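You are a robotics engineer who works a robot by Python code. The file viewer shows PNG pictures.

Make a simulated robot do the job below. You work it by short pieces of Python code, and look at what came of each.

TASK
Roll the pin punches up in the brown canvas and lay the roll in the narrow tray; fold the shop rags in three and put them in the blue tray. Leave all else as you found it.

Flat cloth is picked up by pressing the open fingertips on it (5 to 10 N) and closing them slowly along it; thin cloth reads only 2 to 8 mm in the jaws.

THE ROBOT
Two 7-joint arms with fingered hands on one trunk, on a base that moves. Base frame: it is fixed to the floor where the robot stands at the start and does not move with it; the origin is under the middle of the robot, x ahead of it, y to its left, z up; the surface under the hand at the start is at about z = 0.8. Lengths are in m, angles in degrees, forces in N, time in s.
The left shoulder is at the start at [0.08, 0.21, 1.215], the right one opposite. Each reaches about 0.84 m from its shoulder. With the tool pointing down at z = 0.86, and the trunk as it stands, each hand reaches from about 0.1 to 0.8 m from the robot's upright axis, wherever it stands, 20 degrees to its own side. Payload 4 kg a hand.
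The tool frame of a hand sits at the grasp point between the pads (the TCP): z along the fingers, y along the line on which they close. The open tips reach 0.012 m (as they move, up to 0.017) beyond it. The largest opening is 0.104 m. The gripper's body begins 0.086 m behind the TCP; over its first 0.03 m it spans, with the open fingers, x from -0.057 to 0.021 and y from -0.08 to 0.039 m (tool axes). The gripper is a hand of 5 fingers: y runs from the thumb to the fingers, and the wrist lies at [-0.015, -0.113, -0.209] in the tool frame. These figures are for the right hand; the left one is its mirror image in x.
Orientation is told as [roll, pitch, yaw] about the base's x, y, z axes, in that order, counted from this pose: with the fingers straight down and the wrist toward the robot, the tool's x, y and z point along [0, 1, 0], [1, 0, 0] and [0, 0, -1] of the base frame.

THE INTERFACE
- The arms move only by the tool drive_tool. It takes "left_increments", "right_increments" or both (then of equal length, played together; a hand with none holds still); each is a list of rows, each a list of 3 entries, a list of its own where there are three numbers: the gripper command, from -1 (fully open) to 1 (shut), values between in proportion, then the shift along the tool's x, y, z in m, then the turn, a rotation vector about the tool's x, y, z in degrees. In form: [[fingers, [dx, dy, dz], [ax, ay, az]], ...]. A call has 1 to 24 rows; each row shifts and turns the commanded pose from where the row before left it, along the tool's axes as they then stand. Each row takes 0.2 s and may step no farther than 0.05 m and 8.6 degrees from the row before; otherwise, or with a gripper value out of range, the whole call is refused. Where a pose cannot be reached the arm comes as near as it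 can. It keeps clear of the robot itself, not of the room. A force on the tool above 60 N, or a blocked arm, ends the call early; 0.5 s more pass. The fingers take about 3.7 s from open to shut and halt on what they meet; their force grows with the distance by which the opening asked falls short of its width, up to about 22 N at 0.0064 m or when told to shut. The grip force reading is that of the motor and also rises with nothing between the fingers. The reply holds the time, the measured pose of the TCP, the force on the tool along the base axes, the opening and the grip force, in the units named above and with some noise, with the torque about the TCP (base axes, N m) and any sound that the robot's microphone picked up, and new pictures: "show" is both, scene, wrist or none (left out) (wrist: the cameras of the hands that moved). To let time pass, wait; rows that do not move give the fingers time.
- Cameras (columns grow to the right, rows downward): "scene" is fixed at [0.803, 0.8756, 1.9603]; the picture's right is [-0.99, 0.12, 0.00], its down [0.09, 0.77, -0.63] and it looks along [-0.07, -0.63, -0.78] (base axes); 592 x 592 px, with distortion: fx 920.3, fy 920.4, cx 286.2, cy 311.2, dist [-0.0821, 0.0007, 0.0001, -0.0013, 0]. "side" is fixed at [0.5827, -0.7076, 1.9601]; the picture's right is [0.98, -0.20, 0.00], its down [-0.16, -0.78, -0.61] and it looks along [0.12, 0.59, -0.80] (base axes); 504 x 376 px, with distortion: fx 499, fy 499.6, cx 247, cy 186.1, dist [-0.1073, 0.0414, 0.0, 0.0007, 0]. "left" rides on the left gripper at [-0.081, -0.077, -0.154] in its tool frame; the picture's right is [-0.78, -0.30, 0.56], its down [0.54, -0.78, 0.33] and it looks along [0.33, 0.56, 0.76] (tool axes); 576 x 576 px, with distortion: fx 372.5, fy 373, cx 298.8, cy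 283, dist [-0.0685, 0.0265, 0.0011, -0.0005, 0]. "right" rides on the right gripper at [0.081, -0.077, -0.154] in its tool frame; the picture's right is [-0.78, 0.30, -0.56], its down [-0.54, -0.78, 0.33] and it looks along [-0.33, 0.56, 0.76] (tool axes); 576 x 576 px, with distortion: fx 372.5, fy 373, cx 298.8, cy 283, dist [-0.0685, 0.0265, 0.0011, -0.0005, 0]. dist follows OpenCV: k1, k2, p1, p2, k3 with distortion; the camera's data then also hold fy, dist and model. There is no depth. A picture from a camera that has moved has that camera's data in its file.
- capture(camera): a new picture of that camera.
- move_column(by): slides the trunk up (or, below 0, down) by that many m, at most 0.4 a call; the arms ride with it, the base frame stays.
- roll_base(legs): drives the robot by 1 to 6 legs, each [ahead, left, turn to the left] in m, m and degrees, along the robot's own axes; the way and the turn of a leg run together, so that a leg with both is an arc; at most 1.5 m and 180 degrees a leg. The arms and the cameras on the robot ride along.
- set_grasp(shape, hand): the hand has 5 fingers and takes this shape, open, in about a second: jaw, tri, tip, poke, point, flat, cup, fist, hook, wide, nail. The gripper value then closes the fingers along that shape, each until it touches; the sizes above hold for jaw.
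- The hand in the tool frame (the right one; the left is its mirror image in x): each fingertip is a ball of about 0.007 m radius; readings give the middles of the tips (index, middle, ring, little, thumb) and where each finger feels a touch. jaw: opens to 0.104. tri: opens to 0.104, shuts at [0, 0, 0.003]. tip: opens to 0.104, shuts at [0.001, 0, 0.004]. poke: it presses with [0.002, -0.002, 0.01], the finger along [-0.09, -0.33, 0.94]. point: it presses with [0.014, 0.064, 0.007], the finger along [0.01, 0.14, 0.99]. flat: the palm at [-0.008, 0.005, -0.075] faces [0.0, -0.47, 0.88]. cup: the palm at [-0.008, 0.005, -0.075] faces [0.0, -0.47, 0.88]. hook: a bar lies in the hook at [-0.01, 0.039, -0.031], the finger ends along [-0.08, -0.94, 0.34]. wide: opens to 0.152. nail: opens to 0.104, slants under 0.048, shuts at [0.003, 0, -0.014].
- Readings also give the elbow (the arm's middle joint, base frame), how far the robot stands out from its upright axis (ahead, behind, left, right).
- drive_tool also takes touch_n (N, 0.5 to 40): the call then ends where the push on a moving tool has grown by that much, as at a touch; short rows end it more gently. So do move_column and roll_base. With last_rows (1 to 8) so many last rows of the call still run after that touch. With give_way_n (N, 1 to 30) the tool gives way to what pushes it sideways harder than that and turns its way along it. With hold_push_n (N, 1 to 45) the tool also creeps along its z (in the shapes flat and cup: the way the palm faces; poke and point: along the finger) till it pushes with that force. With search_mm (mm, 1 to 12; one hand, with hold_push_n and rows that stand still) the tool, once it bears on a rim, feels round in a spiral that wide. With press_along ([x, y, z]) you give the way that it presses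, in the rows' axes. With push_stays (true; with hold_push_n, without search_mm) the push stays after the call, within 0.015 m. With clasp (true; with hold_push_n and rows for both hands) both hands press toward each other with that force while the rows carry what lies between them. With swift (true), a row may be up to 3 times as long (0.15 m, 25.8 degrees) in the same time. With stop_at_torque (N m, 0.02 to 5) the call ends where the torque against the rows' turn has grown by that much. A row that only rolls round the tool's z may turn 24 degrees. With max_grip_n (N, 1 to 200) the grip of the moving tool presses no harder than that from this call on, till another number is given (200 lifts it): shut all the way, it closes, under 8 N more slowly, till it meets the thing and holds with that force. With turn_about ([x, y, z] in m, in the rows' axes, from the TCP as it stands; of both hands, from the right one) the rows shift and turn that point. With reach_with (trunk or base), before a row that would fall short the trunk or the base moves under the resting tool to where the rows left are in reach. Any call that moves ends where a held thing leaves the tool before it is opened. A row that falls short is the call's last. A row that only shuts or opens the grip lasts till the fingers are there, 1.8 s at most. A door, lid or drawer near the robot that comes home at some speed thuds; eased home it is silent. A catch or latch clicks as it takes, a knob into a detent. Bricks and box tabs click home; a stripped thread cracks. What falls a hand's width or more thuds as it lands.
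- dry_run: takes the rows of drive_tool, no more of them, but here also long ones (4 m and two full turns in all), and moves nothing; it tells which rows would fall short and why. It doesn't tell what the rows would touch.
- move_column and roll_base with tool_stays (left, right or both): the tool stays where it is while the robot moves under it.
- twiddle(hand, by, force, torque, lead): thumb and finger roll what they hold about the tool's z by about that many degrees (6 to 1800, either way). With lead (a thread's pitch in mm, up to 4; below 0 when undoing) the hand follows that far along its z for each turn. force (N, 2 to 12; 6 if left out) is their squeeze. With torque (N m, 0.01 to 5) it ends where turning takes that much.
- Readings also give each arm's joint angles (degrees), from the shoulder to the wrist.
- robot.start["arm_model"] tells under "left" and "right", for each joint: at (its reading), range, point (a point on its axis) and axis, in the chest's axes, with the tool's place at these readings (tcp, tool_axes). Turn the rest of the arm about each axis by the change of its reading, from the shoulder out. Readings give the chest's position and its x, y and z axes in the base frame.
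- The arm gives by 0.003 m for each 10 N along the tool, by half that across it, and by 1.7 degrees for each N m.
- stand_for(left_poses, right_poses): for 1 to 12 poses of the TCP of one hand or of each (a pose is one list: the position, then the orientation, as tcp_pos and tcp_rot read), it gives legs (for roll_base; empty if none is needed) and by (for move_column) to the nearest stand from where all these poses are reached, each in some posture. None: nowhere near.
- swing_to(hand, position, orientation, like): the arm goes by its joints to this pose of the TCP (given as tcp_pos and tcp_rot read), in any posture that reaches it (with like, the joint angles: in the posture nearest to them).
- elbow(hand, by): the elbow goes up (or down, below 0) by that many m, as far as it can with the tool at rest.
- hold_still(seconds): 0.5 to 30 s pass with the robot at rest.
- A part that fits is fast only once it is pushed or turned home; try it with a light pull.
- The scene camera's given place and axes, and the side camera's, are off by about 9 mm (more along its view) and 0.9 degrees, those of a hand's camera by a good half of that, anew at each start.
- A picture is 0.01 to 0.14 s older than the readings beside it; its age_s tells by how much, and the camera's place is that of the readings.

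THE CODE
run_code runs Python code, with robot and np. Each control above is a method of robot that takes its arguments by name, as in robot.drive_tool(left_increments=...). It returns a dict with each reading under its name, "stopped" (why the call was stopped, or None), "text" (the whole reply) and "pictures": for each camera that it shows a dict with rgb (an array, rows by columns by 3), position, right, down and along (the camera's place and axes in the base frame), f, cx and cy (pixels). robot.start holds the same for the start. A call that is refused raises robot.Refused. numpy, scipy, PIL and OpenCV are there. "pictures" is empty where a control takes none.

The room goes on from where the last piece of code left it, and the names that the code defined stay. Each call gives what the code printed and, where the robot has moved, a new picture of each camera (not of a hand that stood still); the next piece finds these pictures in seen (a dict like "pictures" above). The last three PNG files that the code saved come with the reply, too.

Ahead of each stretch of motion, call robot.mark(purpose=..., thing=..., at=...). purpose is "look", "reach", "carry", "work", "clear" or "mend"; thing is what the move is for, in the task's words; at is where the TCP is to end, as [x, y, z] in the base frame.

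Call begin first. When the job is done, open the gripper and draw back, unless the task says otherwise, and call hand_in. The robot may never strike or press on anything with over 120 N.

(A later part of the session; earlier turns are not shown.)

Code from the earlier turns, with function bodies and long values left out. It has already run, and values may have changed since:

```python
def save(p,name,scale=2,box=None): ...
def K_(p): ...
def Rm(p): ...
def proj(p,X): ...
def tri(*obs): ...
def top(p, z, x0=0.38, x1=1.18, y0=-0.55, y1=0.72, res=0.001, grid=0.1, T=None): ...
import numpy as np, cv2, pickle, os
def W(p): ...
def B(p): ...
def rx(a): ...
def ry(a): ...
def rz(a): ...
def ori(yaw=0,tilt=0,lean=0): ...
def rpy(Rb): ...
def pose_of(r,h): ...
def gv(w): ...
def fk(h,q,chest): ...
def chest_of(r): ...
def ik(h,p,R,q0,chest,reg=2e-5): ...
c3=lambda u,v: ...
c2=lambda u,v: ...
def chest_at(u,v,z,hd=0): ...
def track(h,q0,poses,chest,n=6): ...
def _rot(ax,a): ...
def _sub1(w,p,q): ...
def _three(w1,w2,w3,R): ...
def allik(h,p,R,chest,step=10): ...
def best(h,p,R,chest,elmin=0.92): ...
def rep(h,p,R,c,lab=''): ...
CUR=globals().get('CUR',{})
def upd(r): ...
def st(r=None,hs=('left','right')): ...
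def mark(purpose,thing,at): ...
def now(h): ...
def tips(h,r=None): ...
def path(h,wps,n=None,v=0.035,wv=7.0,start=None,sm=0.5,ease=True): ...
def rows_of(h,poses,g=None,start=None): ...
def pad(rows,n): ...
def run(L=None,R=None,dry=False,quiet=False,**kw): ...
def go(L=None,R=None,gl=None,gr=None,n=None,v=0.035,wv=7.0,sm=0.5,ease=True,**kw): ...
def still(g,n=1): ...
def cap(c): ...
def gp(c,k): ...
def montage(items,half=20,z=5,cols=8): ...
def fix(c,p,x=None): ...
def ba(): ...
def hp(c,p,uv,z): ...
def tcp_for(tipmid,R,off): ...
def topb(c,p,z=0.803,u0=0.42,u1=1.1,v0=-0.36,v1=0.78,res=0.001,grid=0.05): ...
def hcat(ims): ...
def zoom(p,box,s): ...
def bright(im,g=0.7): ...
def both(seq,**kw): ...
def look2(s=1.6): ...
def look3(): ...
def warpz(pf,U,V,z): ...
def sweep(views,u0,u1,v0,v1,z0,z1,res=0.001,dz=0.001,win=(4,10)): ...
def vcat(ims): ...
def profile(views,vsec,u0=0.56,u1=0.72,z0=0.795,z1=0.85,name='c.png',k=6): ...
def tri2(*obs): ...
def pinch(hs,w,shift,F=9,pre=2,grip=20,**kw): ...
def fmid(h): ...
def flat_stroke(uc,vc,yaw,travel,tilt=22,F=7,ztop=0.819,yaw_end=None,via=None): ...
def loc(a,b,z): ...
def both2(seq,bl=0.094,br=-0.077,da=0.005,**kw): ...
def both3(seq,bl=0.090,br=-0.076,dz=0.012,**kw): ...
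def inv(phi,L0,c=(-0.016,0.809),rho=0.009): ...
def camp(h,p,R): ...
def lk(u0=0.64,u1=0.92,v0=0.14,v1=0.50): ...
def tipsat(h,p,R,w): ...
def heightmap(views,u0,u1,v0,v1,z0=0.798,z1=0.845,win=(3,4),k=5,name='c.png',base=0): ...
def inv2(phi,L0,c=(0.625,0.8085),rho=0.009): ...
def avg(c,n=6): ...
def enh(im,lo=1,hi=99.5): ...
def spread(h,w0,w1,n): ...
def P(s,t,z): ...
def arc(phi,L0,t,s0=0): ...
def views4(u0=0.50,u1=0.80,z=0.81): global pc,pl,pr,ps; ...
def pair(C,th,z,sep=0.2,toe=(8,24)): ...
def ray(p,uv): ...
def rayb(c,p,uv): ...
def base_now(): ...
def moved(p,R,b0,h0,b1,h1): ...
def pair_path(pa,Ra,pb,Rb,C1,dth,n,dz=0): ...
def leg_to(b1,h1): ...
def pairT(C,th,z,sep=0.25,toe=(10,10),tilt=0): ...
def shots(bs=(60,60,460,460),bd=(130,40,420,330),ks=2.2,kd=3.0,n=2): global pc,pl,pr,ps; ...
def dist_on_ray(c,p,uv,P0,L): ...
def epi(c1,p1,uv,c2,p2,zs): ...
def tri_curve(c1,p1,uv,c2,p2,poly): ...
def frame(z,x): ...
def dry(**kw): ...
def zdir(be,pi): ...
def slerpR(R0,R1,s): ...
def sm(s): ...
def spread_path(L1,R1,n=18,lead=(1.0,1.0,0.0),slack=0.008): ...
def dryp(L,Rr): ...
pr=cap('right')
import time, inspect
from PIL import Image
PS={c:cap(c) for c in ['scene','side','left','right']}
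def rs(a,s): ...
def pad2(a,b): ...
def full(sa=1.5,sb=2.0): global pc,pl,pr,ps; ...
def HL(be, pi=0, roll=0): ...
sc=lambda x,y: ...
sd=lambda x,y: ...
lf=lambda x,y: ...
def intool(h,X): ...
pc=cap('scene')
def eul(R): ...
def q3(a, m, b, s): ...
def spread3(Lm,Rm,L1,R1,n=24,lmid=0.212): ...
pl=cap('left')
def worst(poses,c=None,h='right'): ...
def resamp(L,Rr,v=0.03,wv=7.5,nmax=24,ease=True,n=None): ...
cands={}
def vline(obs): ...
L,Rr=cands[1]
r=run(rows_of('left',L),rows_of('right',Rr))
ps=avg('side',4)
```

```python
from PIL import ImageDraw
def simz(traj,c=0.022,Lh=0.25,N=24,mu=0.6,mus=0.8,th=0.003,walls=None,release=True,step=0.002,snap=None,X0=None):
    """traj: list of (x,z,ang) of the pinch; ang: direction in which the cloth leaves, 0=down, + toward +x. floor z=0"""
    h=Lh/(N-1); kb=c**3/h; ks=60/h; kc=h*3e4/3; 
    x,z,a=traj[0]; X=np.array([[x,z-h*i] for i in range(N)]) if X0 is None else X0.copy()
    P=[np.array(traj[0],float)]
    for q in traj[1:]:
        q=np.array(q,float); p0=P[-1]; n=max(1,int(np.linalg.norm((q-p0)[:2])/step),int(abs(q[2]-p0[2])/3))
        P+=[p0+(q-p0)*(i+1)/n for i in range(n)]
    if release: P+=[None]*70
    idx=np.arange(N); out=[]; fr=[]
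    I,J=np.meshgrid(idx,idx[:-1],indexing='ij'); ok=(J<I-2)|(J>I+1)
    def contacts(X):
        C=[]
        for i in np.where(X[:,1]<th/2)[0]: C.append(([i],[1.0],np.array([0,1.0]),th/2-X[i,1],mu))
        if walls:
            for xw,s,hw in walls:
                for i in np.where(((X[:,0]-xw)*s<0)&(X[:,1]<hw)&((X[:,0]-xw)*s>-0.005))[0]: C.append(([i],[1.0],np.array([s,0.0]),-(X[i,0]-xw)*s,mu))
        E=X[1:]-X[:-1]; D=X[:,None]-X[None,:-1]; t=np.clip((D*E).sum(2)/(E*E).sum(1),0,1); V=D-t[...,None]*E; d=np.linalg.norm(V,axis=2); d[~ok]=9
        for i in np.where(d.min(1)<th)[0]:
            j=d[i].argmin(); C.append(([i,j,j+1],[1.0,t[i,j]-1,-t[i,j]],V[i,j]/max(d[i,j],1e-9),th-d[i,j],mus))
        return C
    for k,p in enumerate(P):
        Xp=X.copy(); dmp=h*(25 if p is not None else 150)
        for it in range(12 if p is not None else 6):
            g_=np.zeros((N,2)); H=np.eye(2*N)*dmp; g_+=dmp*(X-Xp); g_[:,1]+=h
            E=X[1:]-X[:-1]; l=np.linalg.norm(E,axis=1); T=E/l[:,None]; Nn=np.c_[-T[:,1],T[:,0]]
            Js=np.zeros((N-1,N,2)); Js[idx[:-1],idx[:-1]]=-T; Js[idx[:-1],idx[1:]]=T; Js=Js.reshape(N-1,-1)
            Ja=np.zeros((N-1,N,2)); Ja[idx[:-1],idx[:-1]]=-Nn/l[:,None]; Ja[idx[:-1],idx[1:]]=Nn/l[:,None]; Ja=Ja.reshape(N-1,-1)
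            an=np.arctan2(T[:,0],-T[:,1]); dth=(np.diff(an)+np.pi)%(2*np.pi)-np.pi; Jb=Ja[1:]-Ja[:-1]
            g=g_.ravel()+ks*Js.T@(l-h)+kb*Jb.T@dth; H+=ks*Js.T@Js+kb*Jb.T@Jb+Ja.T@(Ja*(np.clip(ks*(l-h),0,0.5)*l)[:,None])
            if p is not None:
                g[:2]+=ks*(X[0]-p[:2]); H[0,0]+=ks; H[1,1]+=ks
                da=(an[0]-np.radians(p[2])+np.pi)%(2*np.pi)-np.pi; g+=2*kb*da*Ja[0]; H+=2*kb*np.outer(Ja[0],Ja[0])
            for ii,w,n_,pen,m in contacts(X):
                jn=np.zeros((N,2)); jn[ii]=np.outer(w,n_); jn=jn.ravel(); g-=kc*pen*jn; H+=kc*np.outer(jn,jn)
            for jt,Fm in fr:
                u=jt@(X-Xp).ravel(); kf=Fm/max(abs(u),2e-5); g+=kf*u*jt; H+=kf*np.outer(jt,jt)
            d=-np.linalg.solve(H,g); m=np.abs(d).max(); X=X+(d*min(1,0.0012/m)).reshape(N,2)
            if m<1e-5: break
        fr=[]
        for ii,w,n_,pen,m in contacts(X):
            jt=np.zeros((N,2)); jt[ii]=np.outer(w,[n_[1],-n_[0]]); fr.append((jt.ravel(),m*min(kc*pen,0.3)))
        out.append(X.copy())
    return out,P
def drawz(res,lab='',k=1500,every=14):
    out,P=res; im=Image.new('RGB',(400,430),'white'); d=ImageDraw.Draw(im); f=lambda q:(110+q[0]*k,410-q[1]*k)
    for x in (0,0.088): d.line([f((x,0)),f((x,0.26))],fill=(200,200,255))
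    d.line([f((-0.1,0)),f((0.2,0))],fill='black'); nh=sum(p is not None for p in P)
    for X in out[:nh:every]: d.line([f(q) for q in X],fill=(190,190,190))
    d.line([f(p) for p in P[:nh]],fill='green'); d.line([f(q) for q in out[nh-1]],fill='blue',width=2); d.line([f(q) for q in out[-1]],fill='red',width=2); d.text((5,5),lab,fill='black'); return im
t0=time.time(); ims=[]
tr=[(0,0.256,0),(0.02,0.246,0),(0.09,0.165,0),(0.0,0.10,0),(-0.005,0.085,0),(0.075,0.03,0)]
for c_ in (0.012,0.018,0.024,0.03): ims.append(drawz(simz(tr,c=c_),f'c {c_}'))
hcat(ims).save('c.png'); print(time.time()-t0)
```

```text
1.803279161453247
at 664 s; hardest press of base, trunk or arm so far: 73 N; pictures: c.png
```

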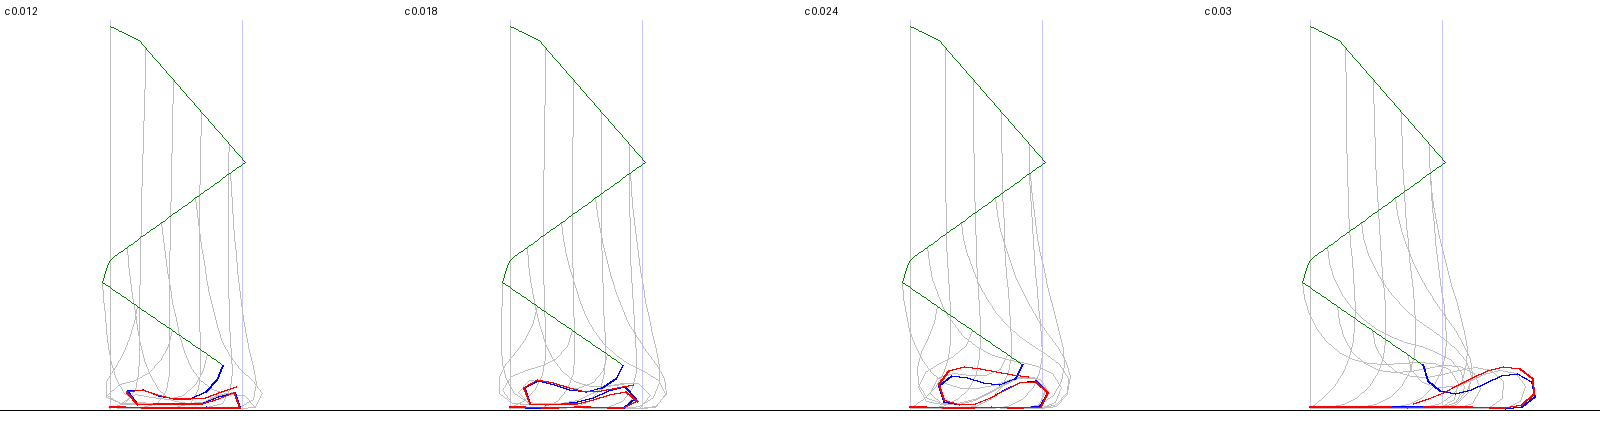

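```python
def score(X,ext=0.015):
    e=X[0]-X[1]; Y=np.r_[[X[0]+e/np.linalg.norm(e)*ext],X][::-1]; x=Y[:,0]; n=len(x)
    i1=np.argmax(x[:n*6//10]); i2=i1+np.argmin(x[i1:])
    return x[0],x[i1],x[i2],x[-1],Y[:,1].max()
def mk(p): return [(0,0.256,0),(0.02,0.246,0),(p[0],p[1],0),(p[2],p[3],0),(p[4],p[5],0),(p[6],0.04,0)]
def cost(p,cs=(0.015,0.021,0.026)):
    t=0
    for c_ in cs:
        a,b,c2,d,hh=score(simz(mk(p),c=c_,step=0.003)[0][-1]); t+=(a-c2)**2+(b-d)**2+0.3*a*a
    return t*1e4
rng=np.random.default_rng(0); p=np.array([0.085,0.17,-0.02,0.10,-0.015,0.07,0.075]); cb=cost(p); print(cb); t0=time.time()
while time.time()-t0<45:
    q=p+rng.normal(0,0.007,7)*(rng.random(7)<0.5); q[[2,4]]=np.maximum(q[[2,4]],-0.03); cq=cost(q)
    if cq<cb: p,cb=q,cq
print(p.round(3),cb); PZ=p.copy(); ims=[]
for c_ in (0.012,0.018,0.024,0.029):
    res=simz(mk(p),c=c_); print(c_,np.round(score(res[0][-1]),3)); ims.append(drawz(res,f'c {c_}'))
hcat(ims).save('c.png')
```

```text
15.077664405428841
[ 0.093  0.173 -0.027  0.074 -0.03   0.078  0.062] 0.4579900500959838
0.012 [-0.001  0.086  0.005  0.092  0.017]
0.018 [-0.001  0.085  0.004  0.084  0.02 ]
0.024 [-0.     0.079  0.001  0.083  0.027]
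0.029 [ 0.     0.08  -0.086 -0.086  0.028]
at 664 s; hardest press of base, trunk or arm so far: 73 N; pictures: c.png
```

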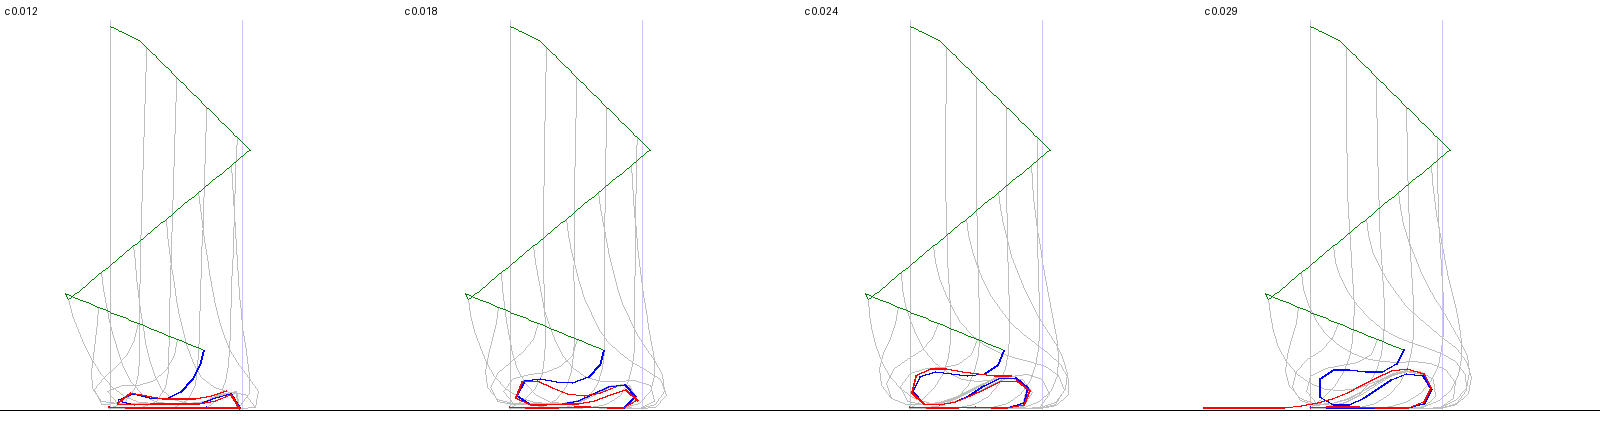

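```python
ZF=0.804
def zfold(v0,offL=0.0,offR=0.028,uL=0.751,uR=0.539,yl=(-92,-3),yr=(-84,3),tilt=(0,0,0,0),key=None,c=0.02,vstep=0.016):
    key=key or [(0,0.262,0),(0,0.256,0),(0.02,0.246,0),(0.093,0.173,0),(-0.025,0.078,0),(0.064,0.04,0)]
    out,P=simz(key,c=c,release=False,step=0.002); h=0.25/23; L=[];Rr=[]
    P=np.array(P); i1=np.argmax(P[:,0]); i2=i1+np.argmin(P[i1:,0]); n=len(P)
    for i,(X,p) in enumerate(zip(out,P)):
        t=np.interp(i,[0,i1,i2,n-1],tilt)
        for off,u,y,S in ((offL,uL,yl,L),(offR,uR,yr,Rr)):
            if off>=0: q=np.array([np.interp(off/h,np.arange(24),X[:,0]),np.interp(off/h,np.arange(24),X[:,1])])
            else: q=X[0]+(X[0]-X[1])/h*(-off)
            q[1]=max(q[1],0.036)
            S.append((np.array([u,v0-q[0],ZF+q[1]]),ori(y[0],t,y[1])))
    return L,Rr,i1,i2
L,Rr,i1,i2=zfold(-0.112)
for i in (0,i1,i2,-1): print(L[i][0].round(3),Rr[i][0].round(3))
print(dryp([L[i] for i in (0,i1,i2,-1)],[Rr[i] for i in (0,i1,i2,-1)]))
```

```text
[ 0.751 -0.112  1.066] [ 0.539 -0.112  1.038]
[ 0.751 -0.205  0.977] [ 0.539 -0.205  0.949]
[ 0.751 -0.087  0.882] [ 0.539 -0.091  0.854]
[ 0.751 -0.176  0.844] [ 0.539 -0.159  0.84 ]
left hand would fall short: row 2, 3, 4 (row 2: joint 1 at its end (1 is at the shoulder); short by 0.051 m and 0.0 degrees; another posture of the arm reaches the last pose; with reach_with the robot
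at 664 s; hardest press of base, trunk or arm so far: 73 N; pictures: scene, side
```

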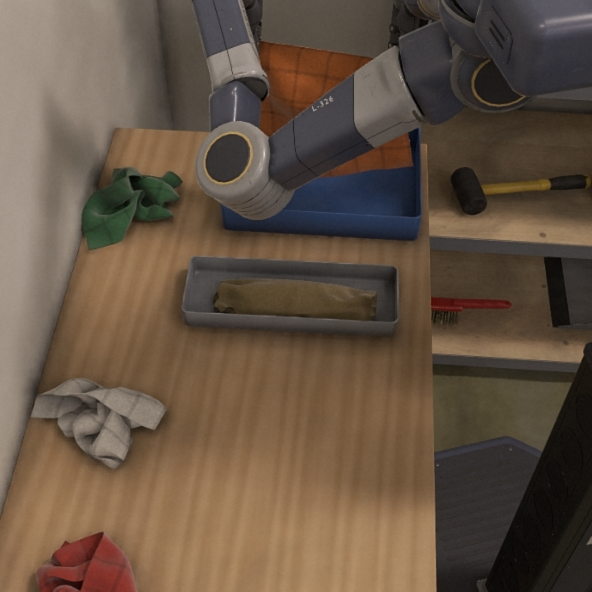

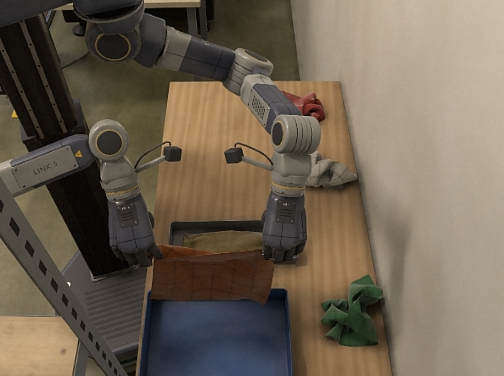

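```python
s_=allik('left',L[i1][0],L[i1][1],chest_at(0.24,0.14,1.36,-88)); print(len(s_),s_[0])
RG=np.array(robot.start['arm_model']['left']['range']); RGr=np.array(robot.start['arm_model']['right']['range'])
def marg(h,q):
    R_=RG if h=='left' else RGr; return np.minimum(q-R_[:,0],R_[:,1]-q).min()
def bestq(h,p,R,c,cond=lambda q:True):
    b=(-99,None)
    for s in allik(h,p,R,c):
        q=[x for x in s if np.shape(x)==(7,)][0] if isinstance(s,tuple) else s
        if cond(q) and marg(h,q)>b[0]: b=(marg(h,q),q)
    return b
for (u,v,hd) in [(0.24,0.14,-88),(0.24,0.17,-90),(0.24,0.12,-80),(0.25,0.15,-95)]:
  for z in (1.40,1.33):
    c=chest_at(u,v-0.005,z,hd)
    print((u,v,hd,z),'L',[round(bestq('left',*L[i],c,lambda q:q[1]<0)[0]) for i in (0,i1,i2,-1)],'R',[round(bestq('right',*Rr[i],c)[0]) for i in (0,i1,i2,-1)],worst([Rr[i] for i in (0,i1,i2,-1)],c).min().round(2))
```

```text
53 (np.float64(28.735907558777228), array([-75.8527, -32.824 , 118.2641,  87.0369,  56.6049, -77.1178, -43.0597]), array([0.5948, 0.129 , 1.1035]))
(0.24, 0.14, -88, 1.4) L [25, 33, 43, 36] R [33, 39, 21, 6] -0.15
(0.24, 0.14, -88, 1.33) L [20, 26, 35, 39] R [29, 40, 41, 35] -0.18
(0.24, 0.17, -90, 1.4) L [27, 29, 40, 33] R [36, 32, 17, -99] -0.13
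(0.24, 0.17, -90, 1.33) L [19, 24, 36, 36] R [32, 44, 39, 29] -0.14
(0.24, 0.12, -80, 1.4) L [25, 28, 42, 30] R [29, 41, 29, 22] -0.2
(0.24, 0.12, -80, 1.33) L [20, 26, 38, 35] R [27, 36, 37, 42] -0.22
(0.25, 0.15, -95, 1.4) L [25, 35, 41, 39] R [35, 34, 20, -99] -0.13
(0.25, 0.15, -95, 1.33) L [20, 29, 35, 37] R [31, 43, 41, 31] -0.15
at 664 s; hardest press of base, trunk or arm so far: 73 N; pictures: none, as the robot has not moved
```

```python
TL=([0.751,-0.112,1.14],ori(-92,0,-3)); TR=([0.540,-0.112,1.112],ori(-84,0,3))
mark('carry','shop rag (orange)',TL[0])
r=go(L=[TL],R=[TR],n=4); assert r['stopped'] is None
leg=leg_to(np.array([0.24,0.135]),-84); print(leg)
r=upd(robot.roll_base(legs=[leg],tool_stays='both')); st(); print(base_now()); assert r['stopped'] is None
r=upd(robot.move_column(by=-0.05)); st(); assert r['stopped'] is None
time.sleep(1); full()
```

```text
t 664.8 stopped None
  left p [ 0.7509 -0.1122  1.1393] lean,tilt,yaw [ -3.1   0.1 -92.2] F [-3.2  0.7 -1.4] w 0.0 gf 15.3 q [-98. -60. 110.  94.  73. -74. -17.] el [0.71 0.28 1.24]
  right p [ 0.5398 -0.1127  1.1116] lean,tilt,yaw [  3.   -0.  -83.9] F [ 5.3 -0.   2.9] w 0.0 gf 16.1 q [ -22.   72.  -84.   76.   35. -100.  106.] el [ 0.24 -0.14  1.31]
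  > stops so far: 3
[0.09223068582626237, -0.019224898191246818, -11.700000000000003]
t 668.0 stopped None
  left p [ 0.7504 -0.1125  1.1397] lean,tilt,yaw [ -3.   -0.  -92.4] F [-4.1  1.1 -0.4] w 0.0 gf 15.9 q [-60. -52. 110. 106.  79. -86. -32.] el [0.64 0.23 1.21]
  right p [ 0.5393 -0.1132  1.1116] lean,tilt,yaw [  3.   -0.1 -84.2] F [ 5.4 -0.7  2.8] w 0.0 gf 16.1 q [ -44.   73.  -82.   71.   36. -103.  110.] el [ 0.25 -0.17  1.31]
  > stops so far: 3
(array([0.2418, 0.134 ]), -84.2)
t 669.3 stopped None
  left p [ 0.7493 -0.1119  1.0902] lean,tilt,yaw [ -2.9  -0.2 -92.7] F [-2.7  1.5 -0.3] w 0.0 gf 15.5 q [-60. -52. 110. 106.  79. -86. -32.] el [0.64 0.23 1.16]
  right p [ 0.5399 -0.1129  1.0623] lean,tilt,yaw [  2.9  -0.1 -84.2] F [ 4.1 -1.6  3. ] w 0.0 gf 16.0 q [ -44.   73.  -82.   71.   36. -103.  110.] el [ 0.25 -0.17  1.26]
  > stops so far: 3
at 669 s; hardest press of base, trunk or arm so far: 73 N; pictures: scene, right, left, side, a.png, b.png
```

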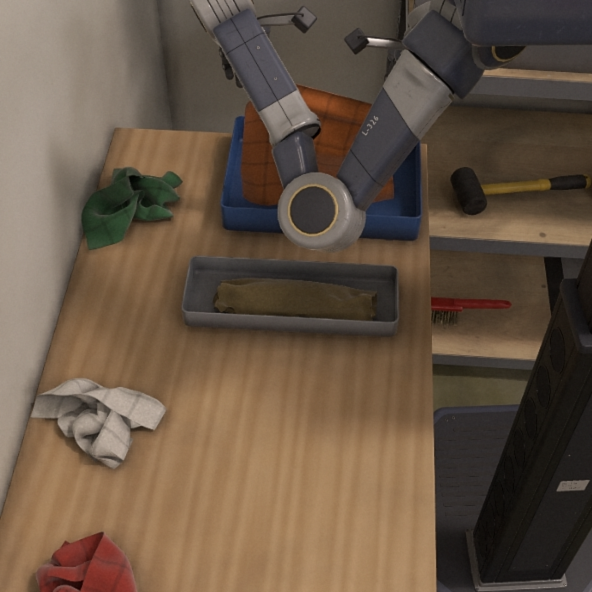

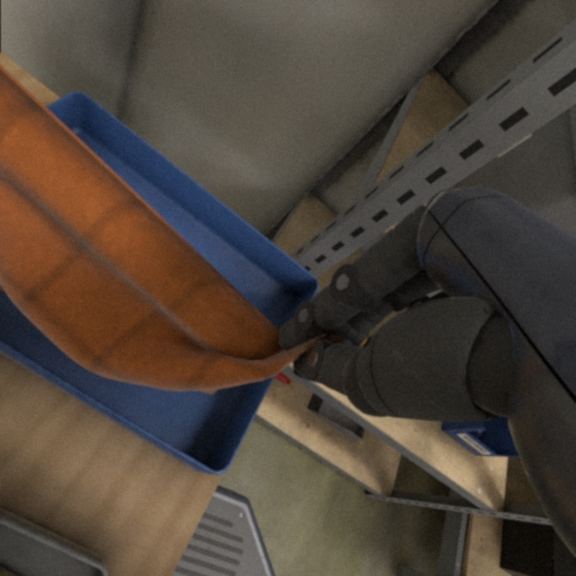

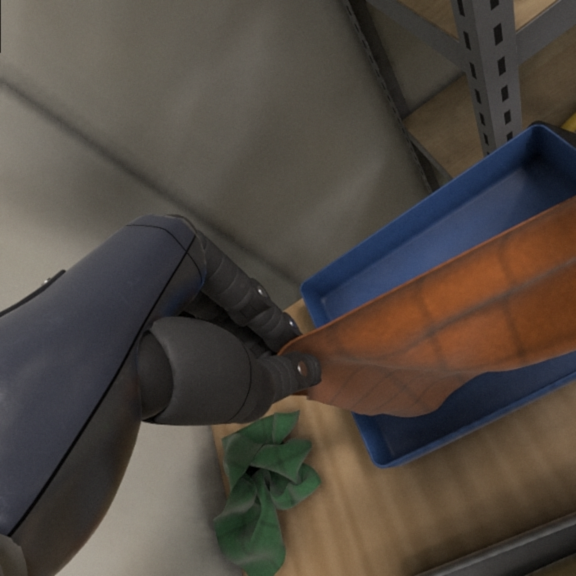

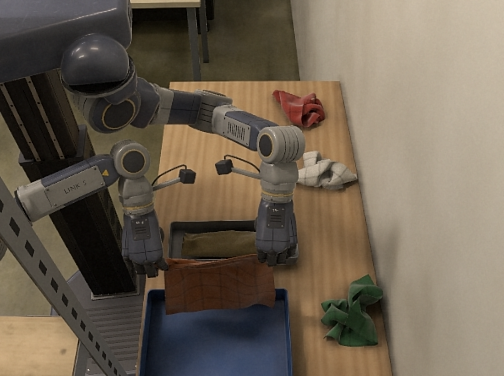

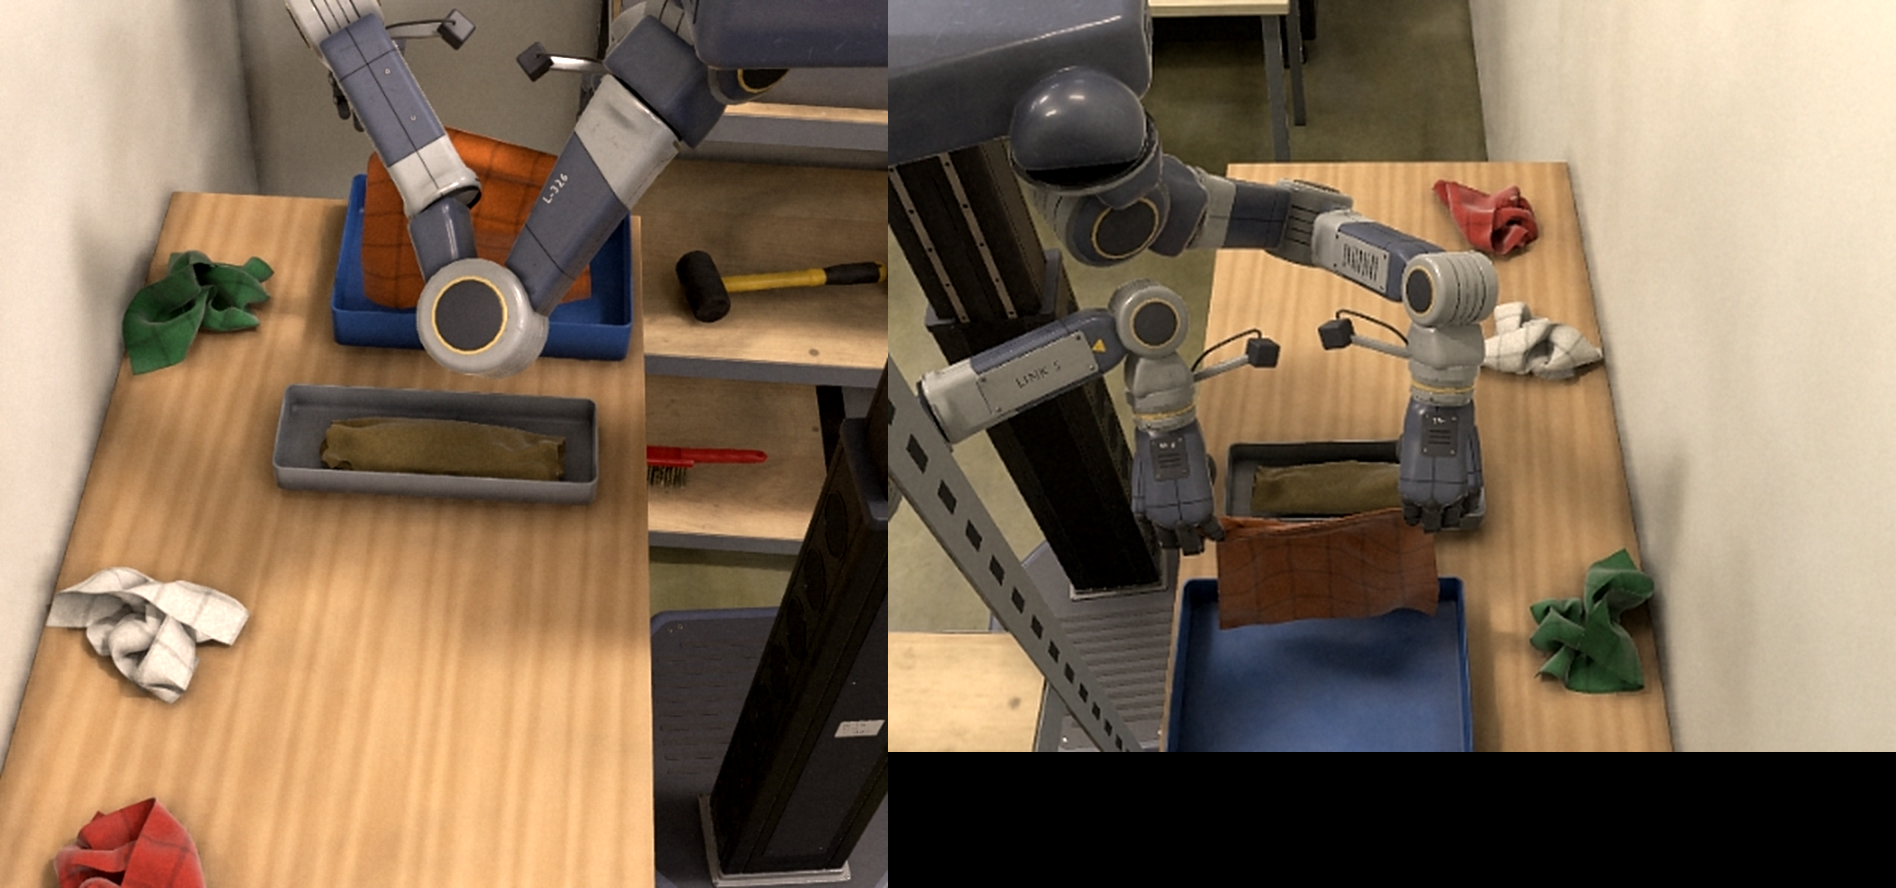

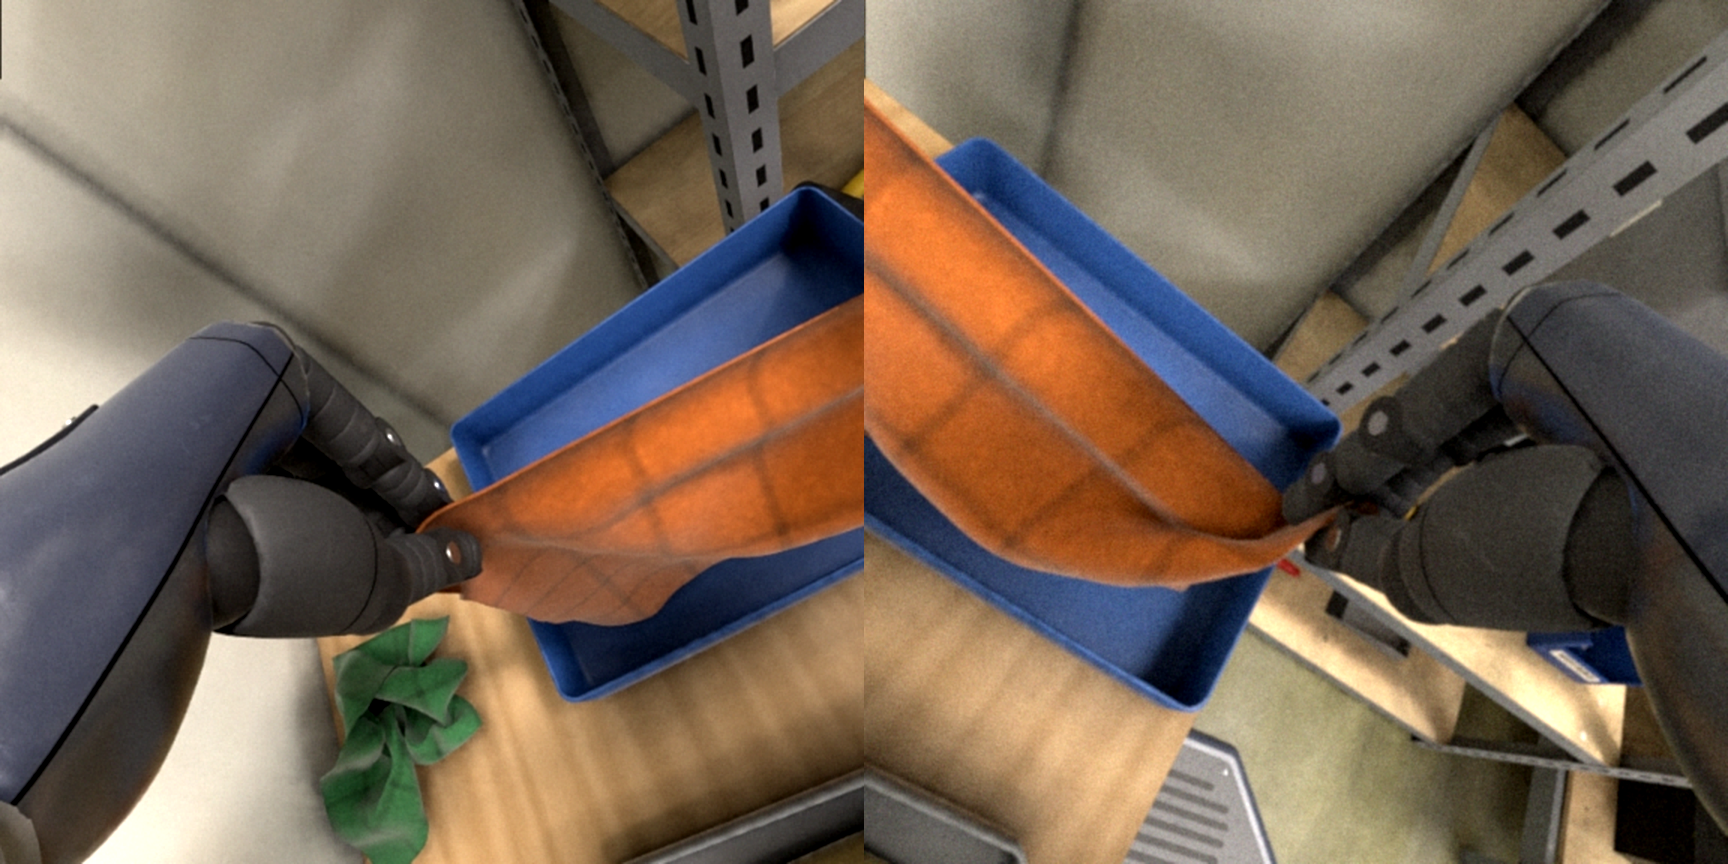

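```python
ps=avg('side',3)
hcat([enh(zoom(pc,(220,80,430,240),4.3)),enh(zoom(ps,(135,235,305,335),5.5))]).save('c.png')
print('C',tri2(('side',ps,(166,314)),('scene',pc,(394,199.5))))
print('D',tri2(('side',ps,(274,307.5)),('scene',pc,(244,197))))
```

```text
C (array([ 0.5215, -0.1287,  0.8431]), [0.0018, 0.0018])
D (array([ 0.7809, -0.1182,  0.8432]), [0.0018, 0.0018])
at 669 s; hardest press of base, trunk or arm so far: 73 N; pictures: c.png
```

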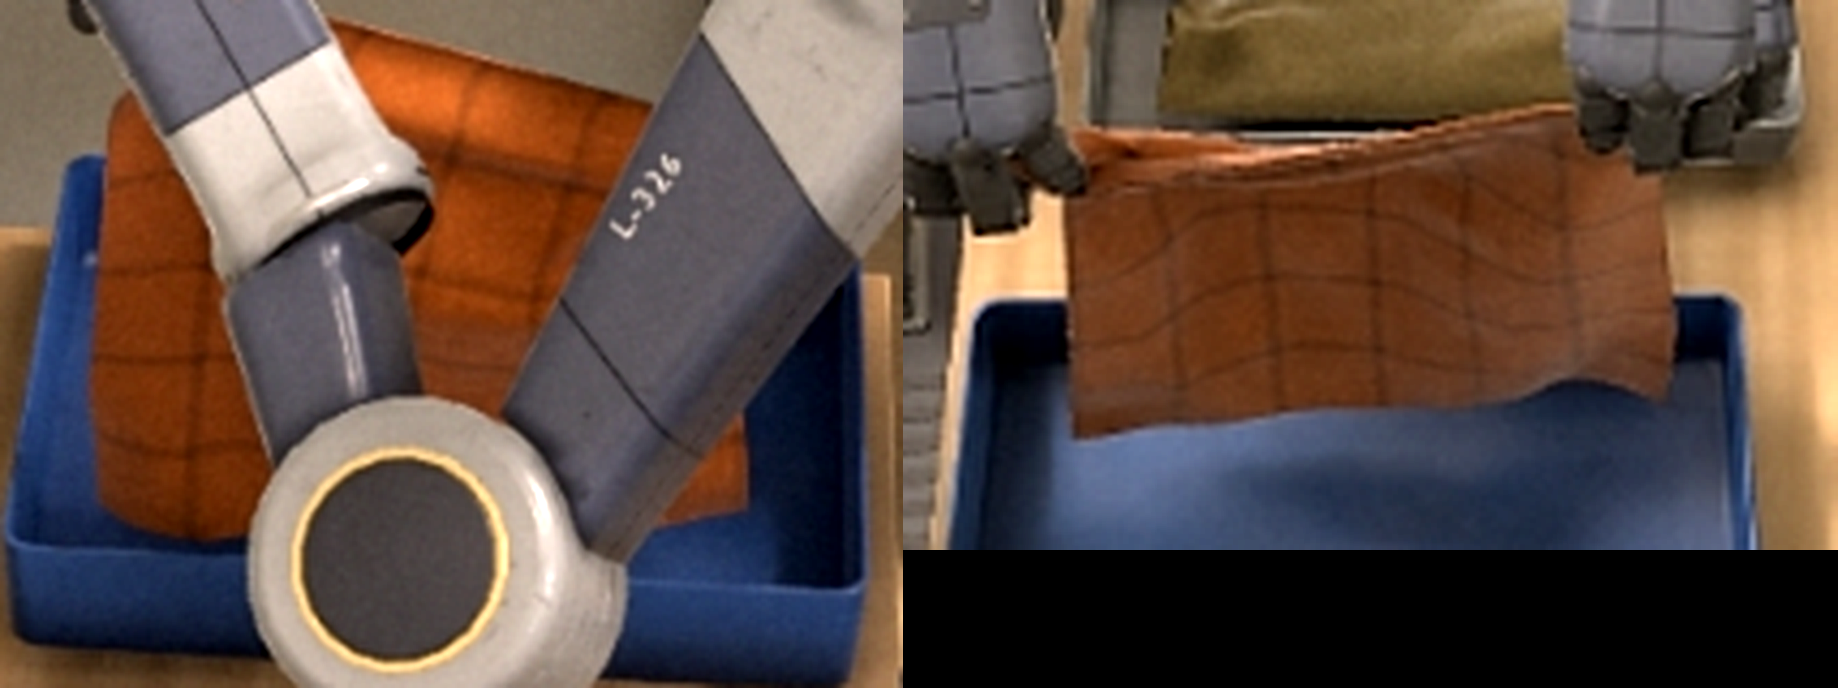

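```python
L,Rr,i1,i2=zfold(-0.108,uL=0.749,uR=0.539,key=[(0,0.262,0),(0,0.254,0),(0.02,0.243,0),(0.093,0.171,0),(-0.023,0.078,0),(0.064,0.04,0)])
print(dryp([L[i] for i in (0,i1,i2,-1)],[Rr[i] for i in (0,i1,i2,-1)]))
a,b=resamp(L[:i1+1],Rr[:i1+1],v=0.013)
mark('work','shop rag (orange)',a[-1][0])
r=run(rows_of('left',a),rows_of('right',b)); assert r['stopped'] is None
time.sleep(0.5); pl=cap('left'); pr=cap('right'); pc=cap('scene'); ps=avg('side',2)
hcat([enh(zoom(pc,(200,60,450,250),3.6)),enh(zoom(ps,(125,245,315,376),5.2))]).save('c.png')
```

```text
OK
rows 14 load 0.93
t 672.7 stopped None
  left p [ 0.7493 -0.2012  0.9738] lean,tilt,yaw [ -2.9   0.1 -91.9] F [-3.   1.6  0. ] w 0.0 gf 15.9 q [-73. -42. 101.  91.  65. -68. -35.] el [0.64 0.17 1.13]
  right p [ 0.5397 -0.2001  0.9468] lean,tilt,yaw [  2.9  -0.2 -84.2] F [ 3.7 -0.3  3.7] w 0.0 gf 16.4 q [-39.  64. -88.  56.  30. -81. 105.] el [ 0.22 -0.17  1.22]
  > stops so far: 3
at 673 s; hardest press of base, trunk or arm so far: 73 N; pictures: scene, right, left, side, c.png
```

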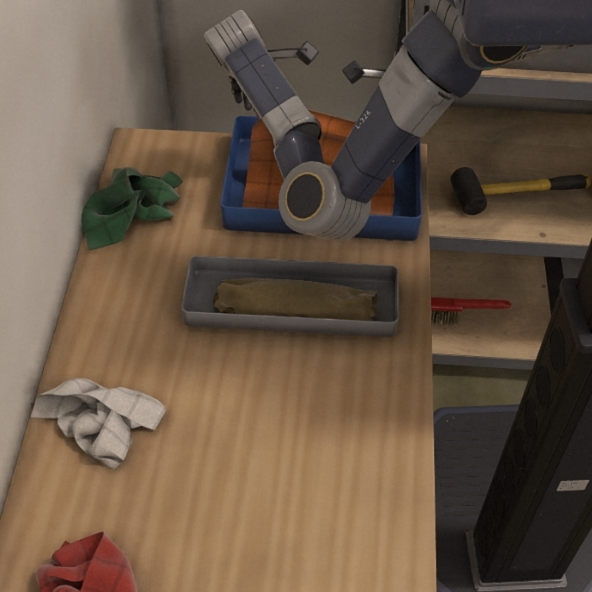

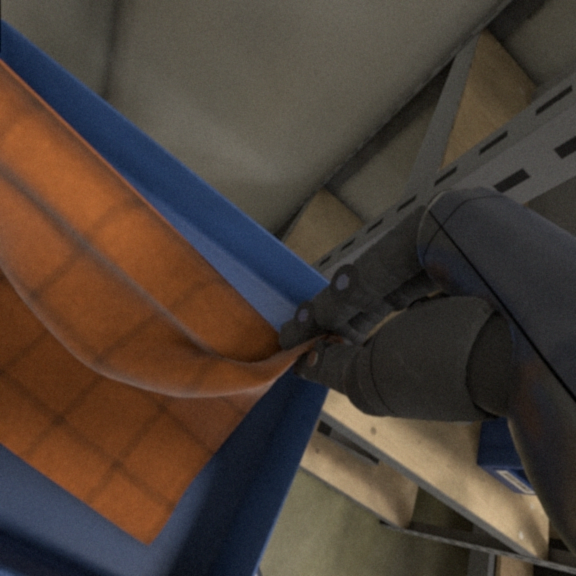

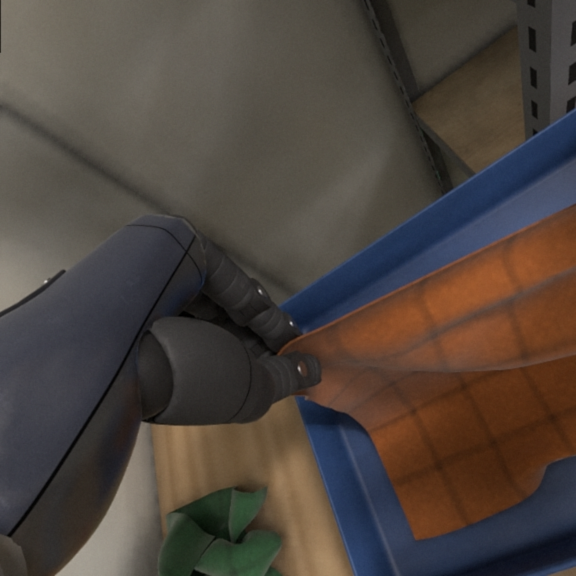

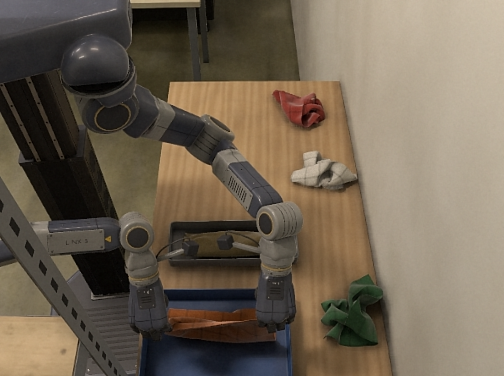

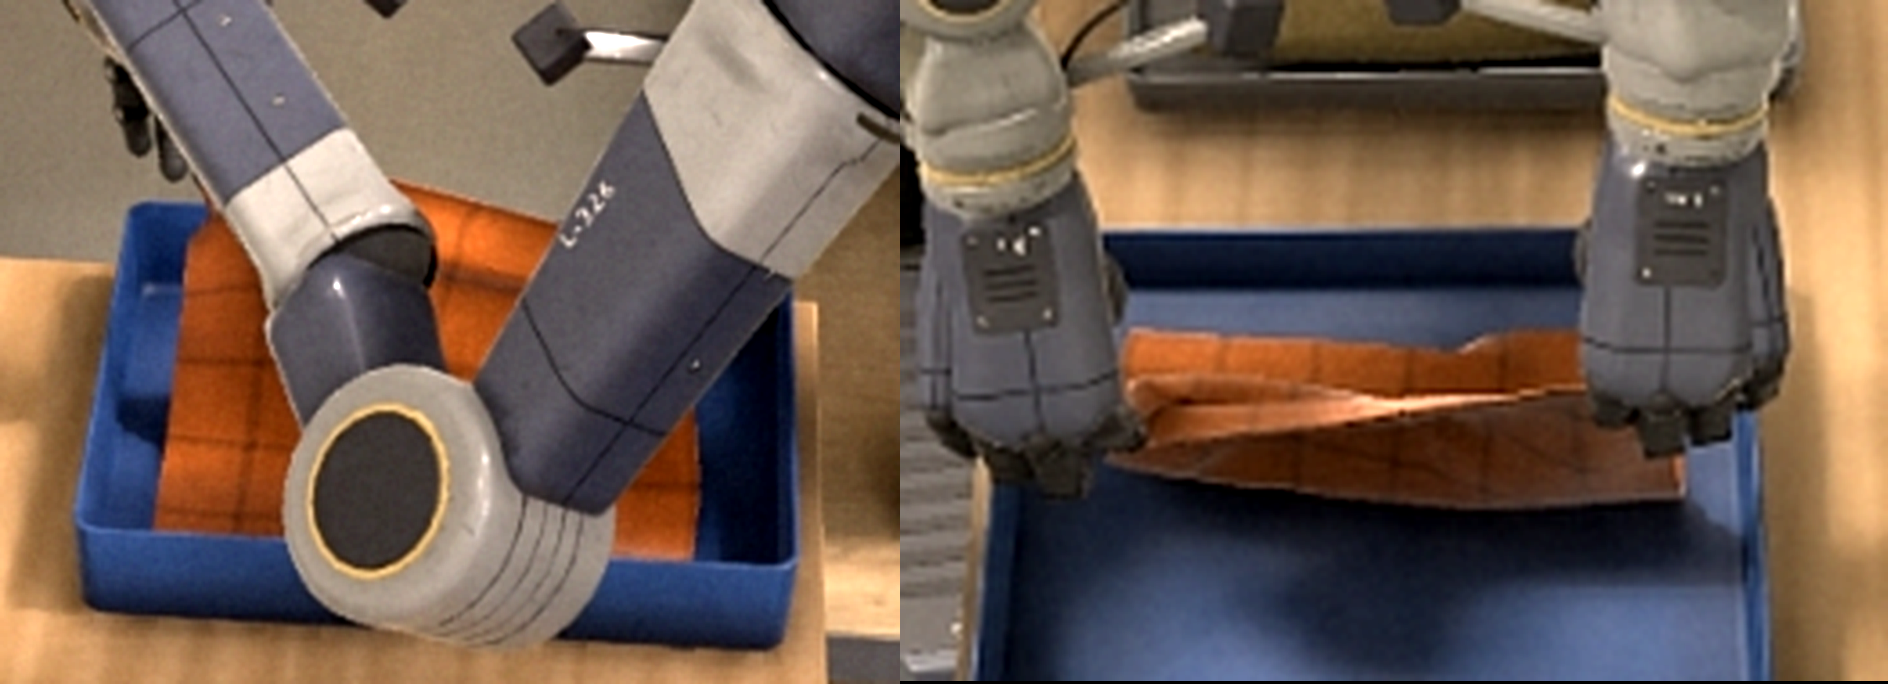

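```python
print('D',hp('left',pl,(415,540),0.806).round(3),'C',hp('right',pr,(150,545),0.806).round(3))
def onu(c_,p_,uv,u):
    o,d=rayb(c_,p_,uv); return o+d*(u-o[0])/d[0]
for uv in [(415,540),(393,480),(372,434),(350,416),(330,408),(310,399)]: print('L edge',onu('left',pl,uv,0.779).round(3))
for uv in [(150,545),(182,500),(212,452),(245,415)]: print('R edge',onu('right',pr,uv,0.519).round(3))
print([hp('side',ps,(125+(x-900)/5.2,245+y/5.2),0.807).round(3) for x,y in [(1135,330),(1320,340),(1450,350),(1540,330)]])
print([hp('side',ps,(125+(x-900)/5.2,245+y/5.2),0.83).round(3) for x,y in [(1110,460),(1300,490),(1480,508),(1685,495)]])
for c_ in (0.015,0.022,0.029):
    X=simz([(0,0.262,0),(0,0.254,0),(0.02,0.243,0),(0.093,0.171,0)],c=c_,Lh=0.247,release=False)[0][-1][::-1][[0,4,8,12,16]]; print(c_,np.c_[-0.112-X[:,0],X[:,1]+ZF].round(3).tolist())
```

```text
D [ 0.786 -0.103  0.806] C [ 0.524 -0.097  0.806]
L edge [ 0.779 -0.104  0.827]
L edge [ 0.779 -0.145  0.819]
L edge [ 0.779 -0.181  0.821]
L edge [ 0.779 -0.194  0.852]
L edge [ 0.779 -0.198  0.883]
L edge [ 0.779 -0.201  0.909]
R edge [ 0.519 -0.095  0.789]
R edge [ 0.519 -0.126  0.806]
R edge [ 0.519 -0.16   0.816]
R edge [ 0.519 -0.187  0.844]
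[array([ 0.527, -0.099,  0.807]), array([ 0.616, -0.106,  0.807]), array([ 0.678, -0.112,  0.807]), array([ 0.721, -0.103,  0.807])]
[array([ 0.523, -0.172,  0.83 ]), array([ 0.61 , -0.188,  0.83 ]), array([ 0.691, -0.198,  0.83 ]), array([ 0.783, -0.195,  0.83 ])]
0.015 [[-0.111, 0.805], [-0.154, 0.805], [-0.194, 0.815], [-0.201, 0.857], [-0.203, 0.9]]
0.022 [[-0.111, 0.805], [-0.153, 0.805], [-0.193, 0.816], [-0.204, 0.857], [-0.204, 0.9]]
0.029 [[-0.111, 0.805], [-0.154, 0.805], [-0.194, 0.817], [-0.208, 0.857], [-0.207, 0.9]]
at 673 s; hardest press of base, trunk or arm so far: 73 N; pictures: none, as the robot has not moved
```

```python
TL=([0.749,-0.083,0.882],L[i2][1]); TR=([0.540,-0.095,0.856],Rr[i2][1])
mark('work','shop rag (orange)',TL[0])
r=go(L=[TL],R=[TR],n=12); assert r['stopped'] is None
time.sleep(0.5); pl=cap('left'); pr=cap('right'); pc=cap('scene'); ps=avg('side',2)
hcat([enh(zoom(pc,(200,60,450,250),3.6)),enh(zoom(ps,(125,245,315,376),5.2))]).save('c.png')
```

```text
t 675.8 stopped None
  left p [ 0.7475 -0.0833  0.8818] lean,tilt,yaw [ -2.9   0.2 -91.9] F [-1.8  3.1  1.2] w 0.0 gf 16.0 q [-42. -33.  87.  86.  67. -68. -62.] el [0.54 0.22 1.1 ]
  right p [ 0.539  -0.0956  0.8551] lean,tilt,yaw [  3.1   0.2 -83.8] F [ 3.  -3.1  2.2] w 0.0 gf 15.6 q [-55.  55. -89.  45.  25. -78. 118.] el [ 0.25 -0.1   1.18]
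  > stops so far: 3
at 676 s; hardest press of base, trunk or arm so far: 73 N; pictures: scene, right, left, side, c.png
```

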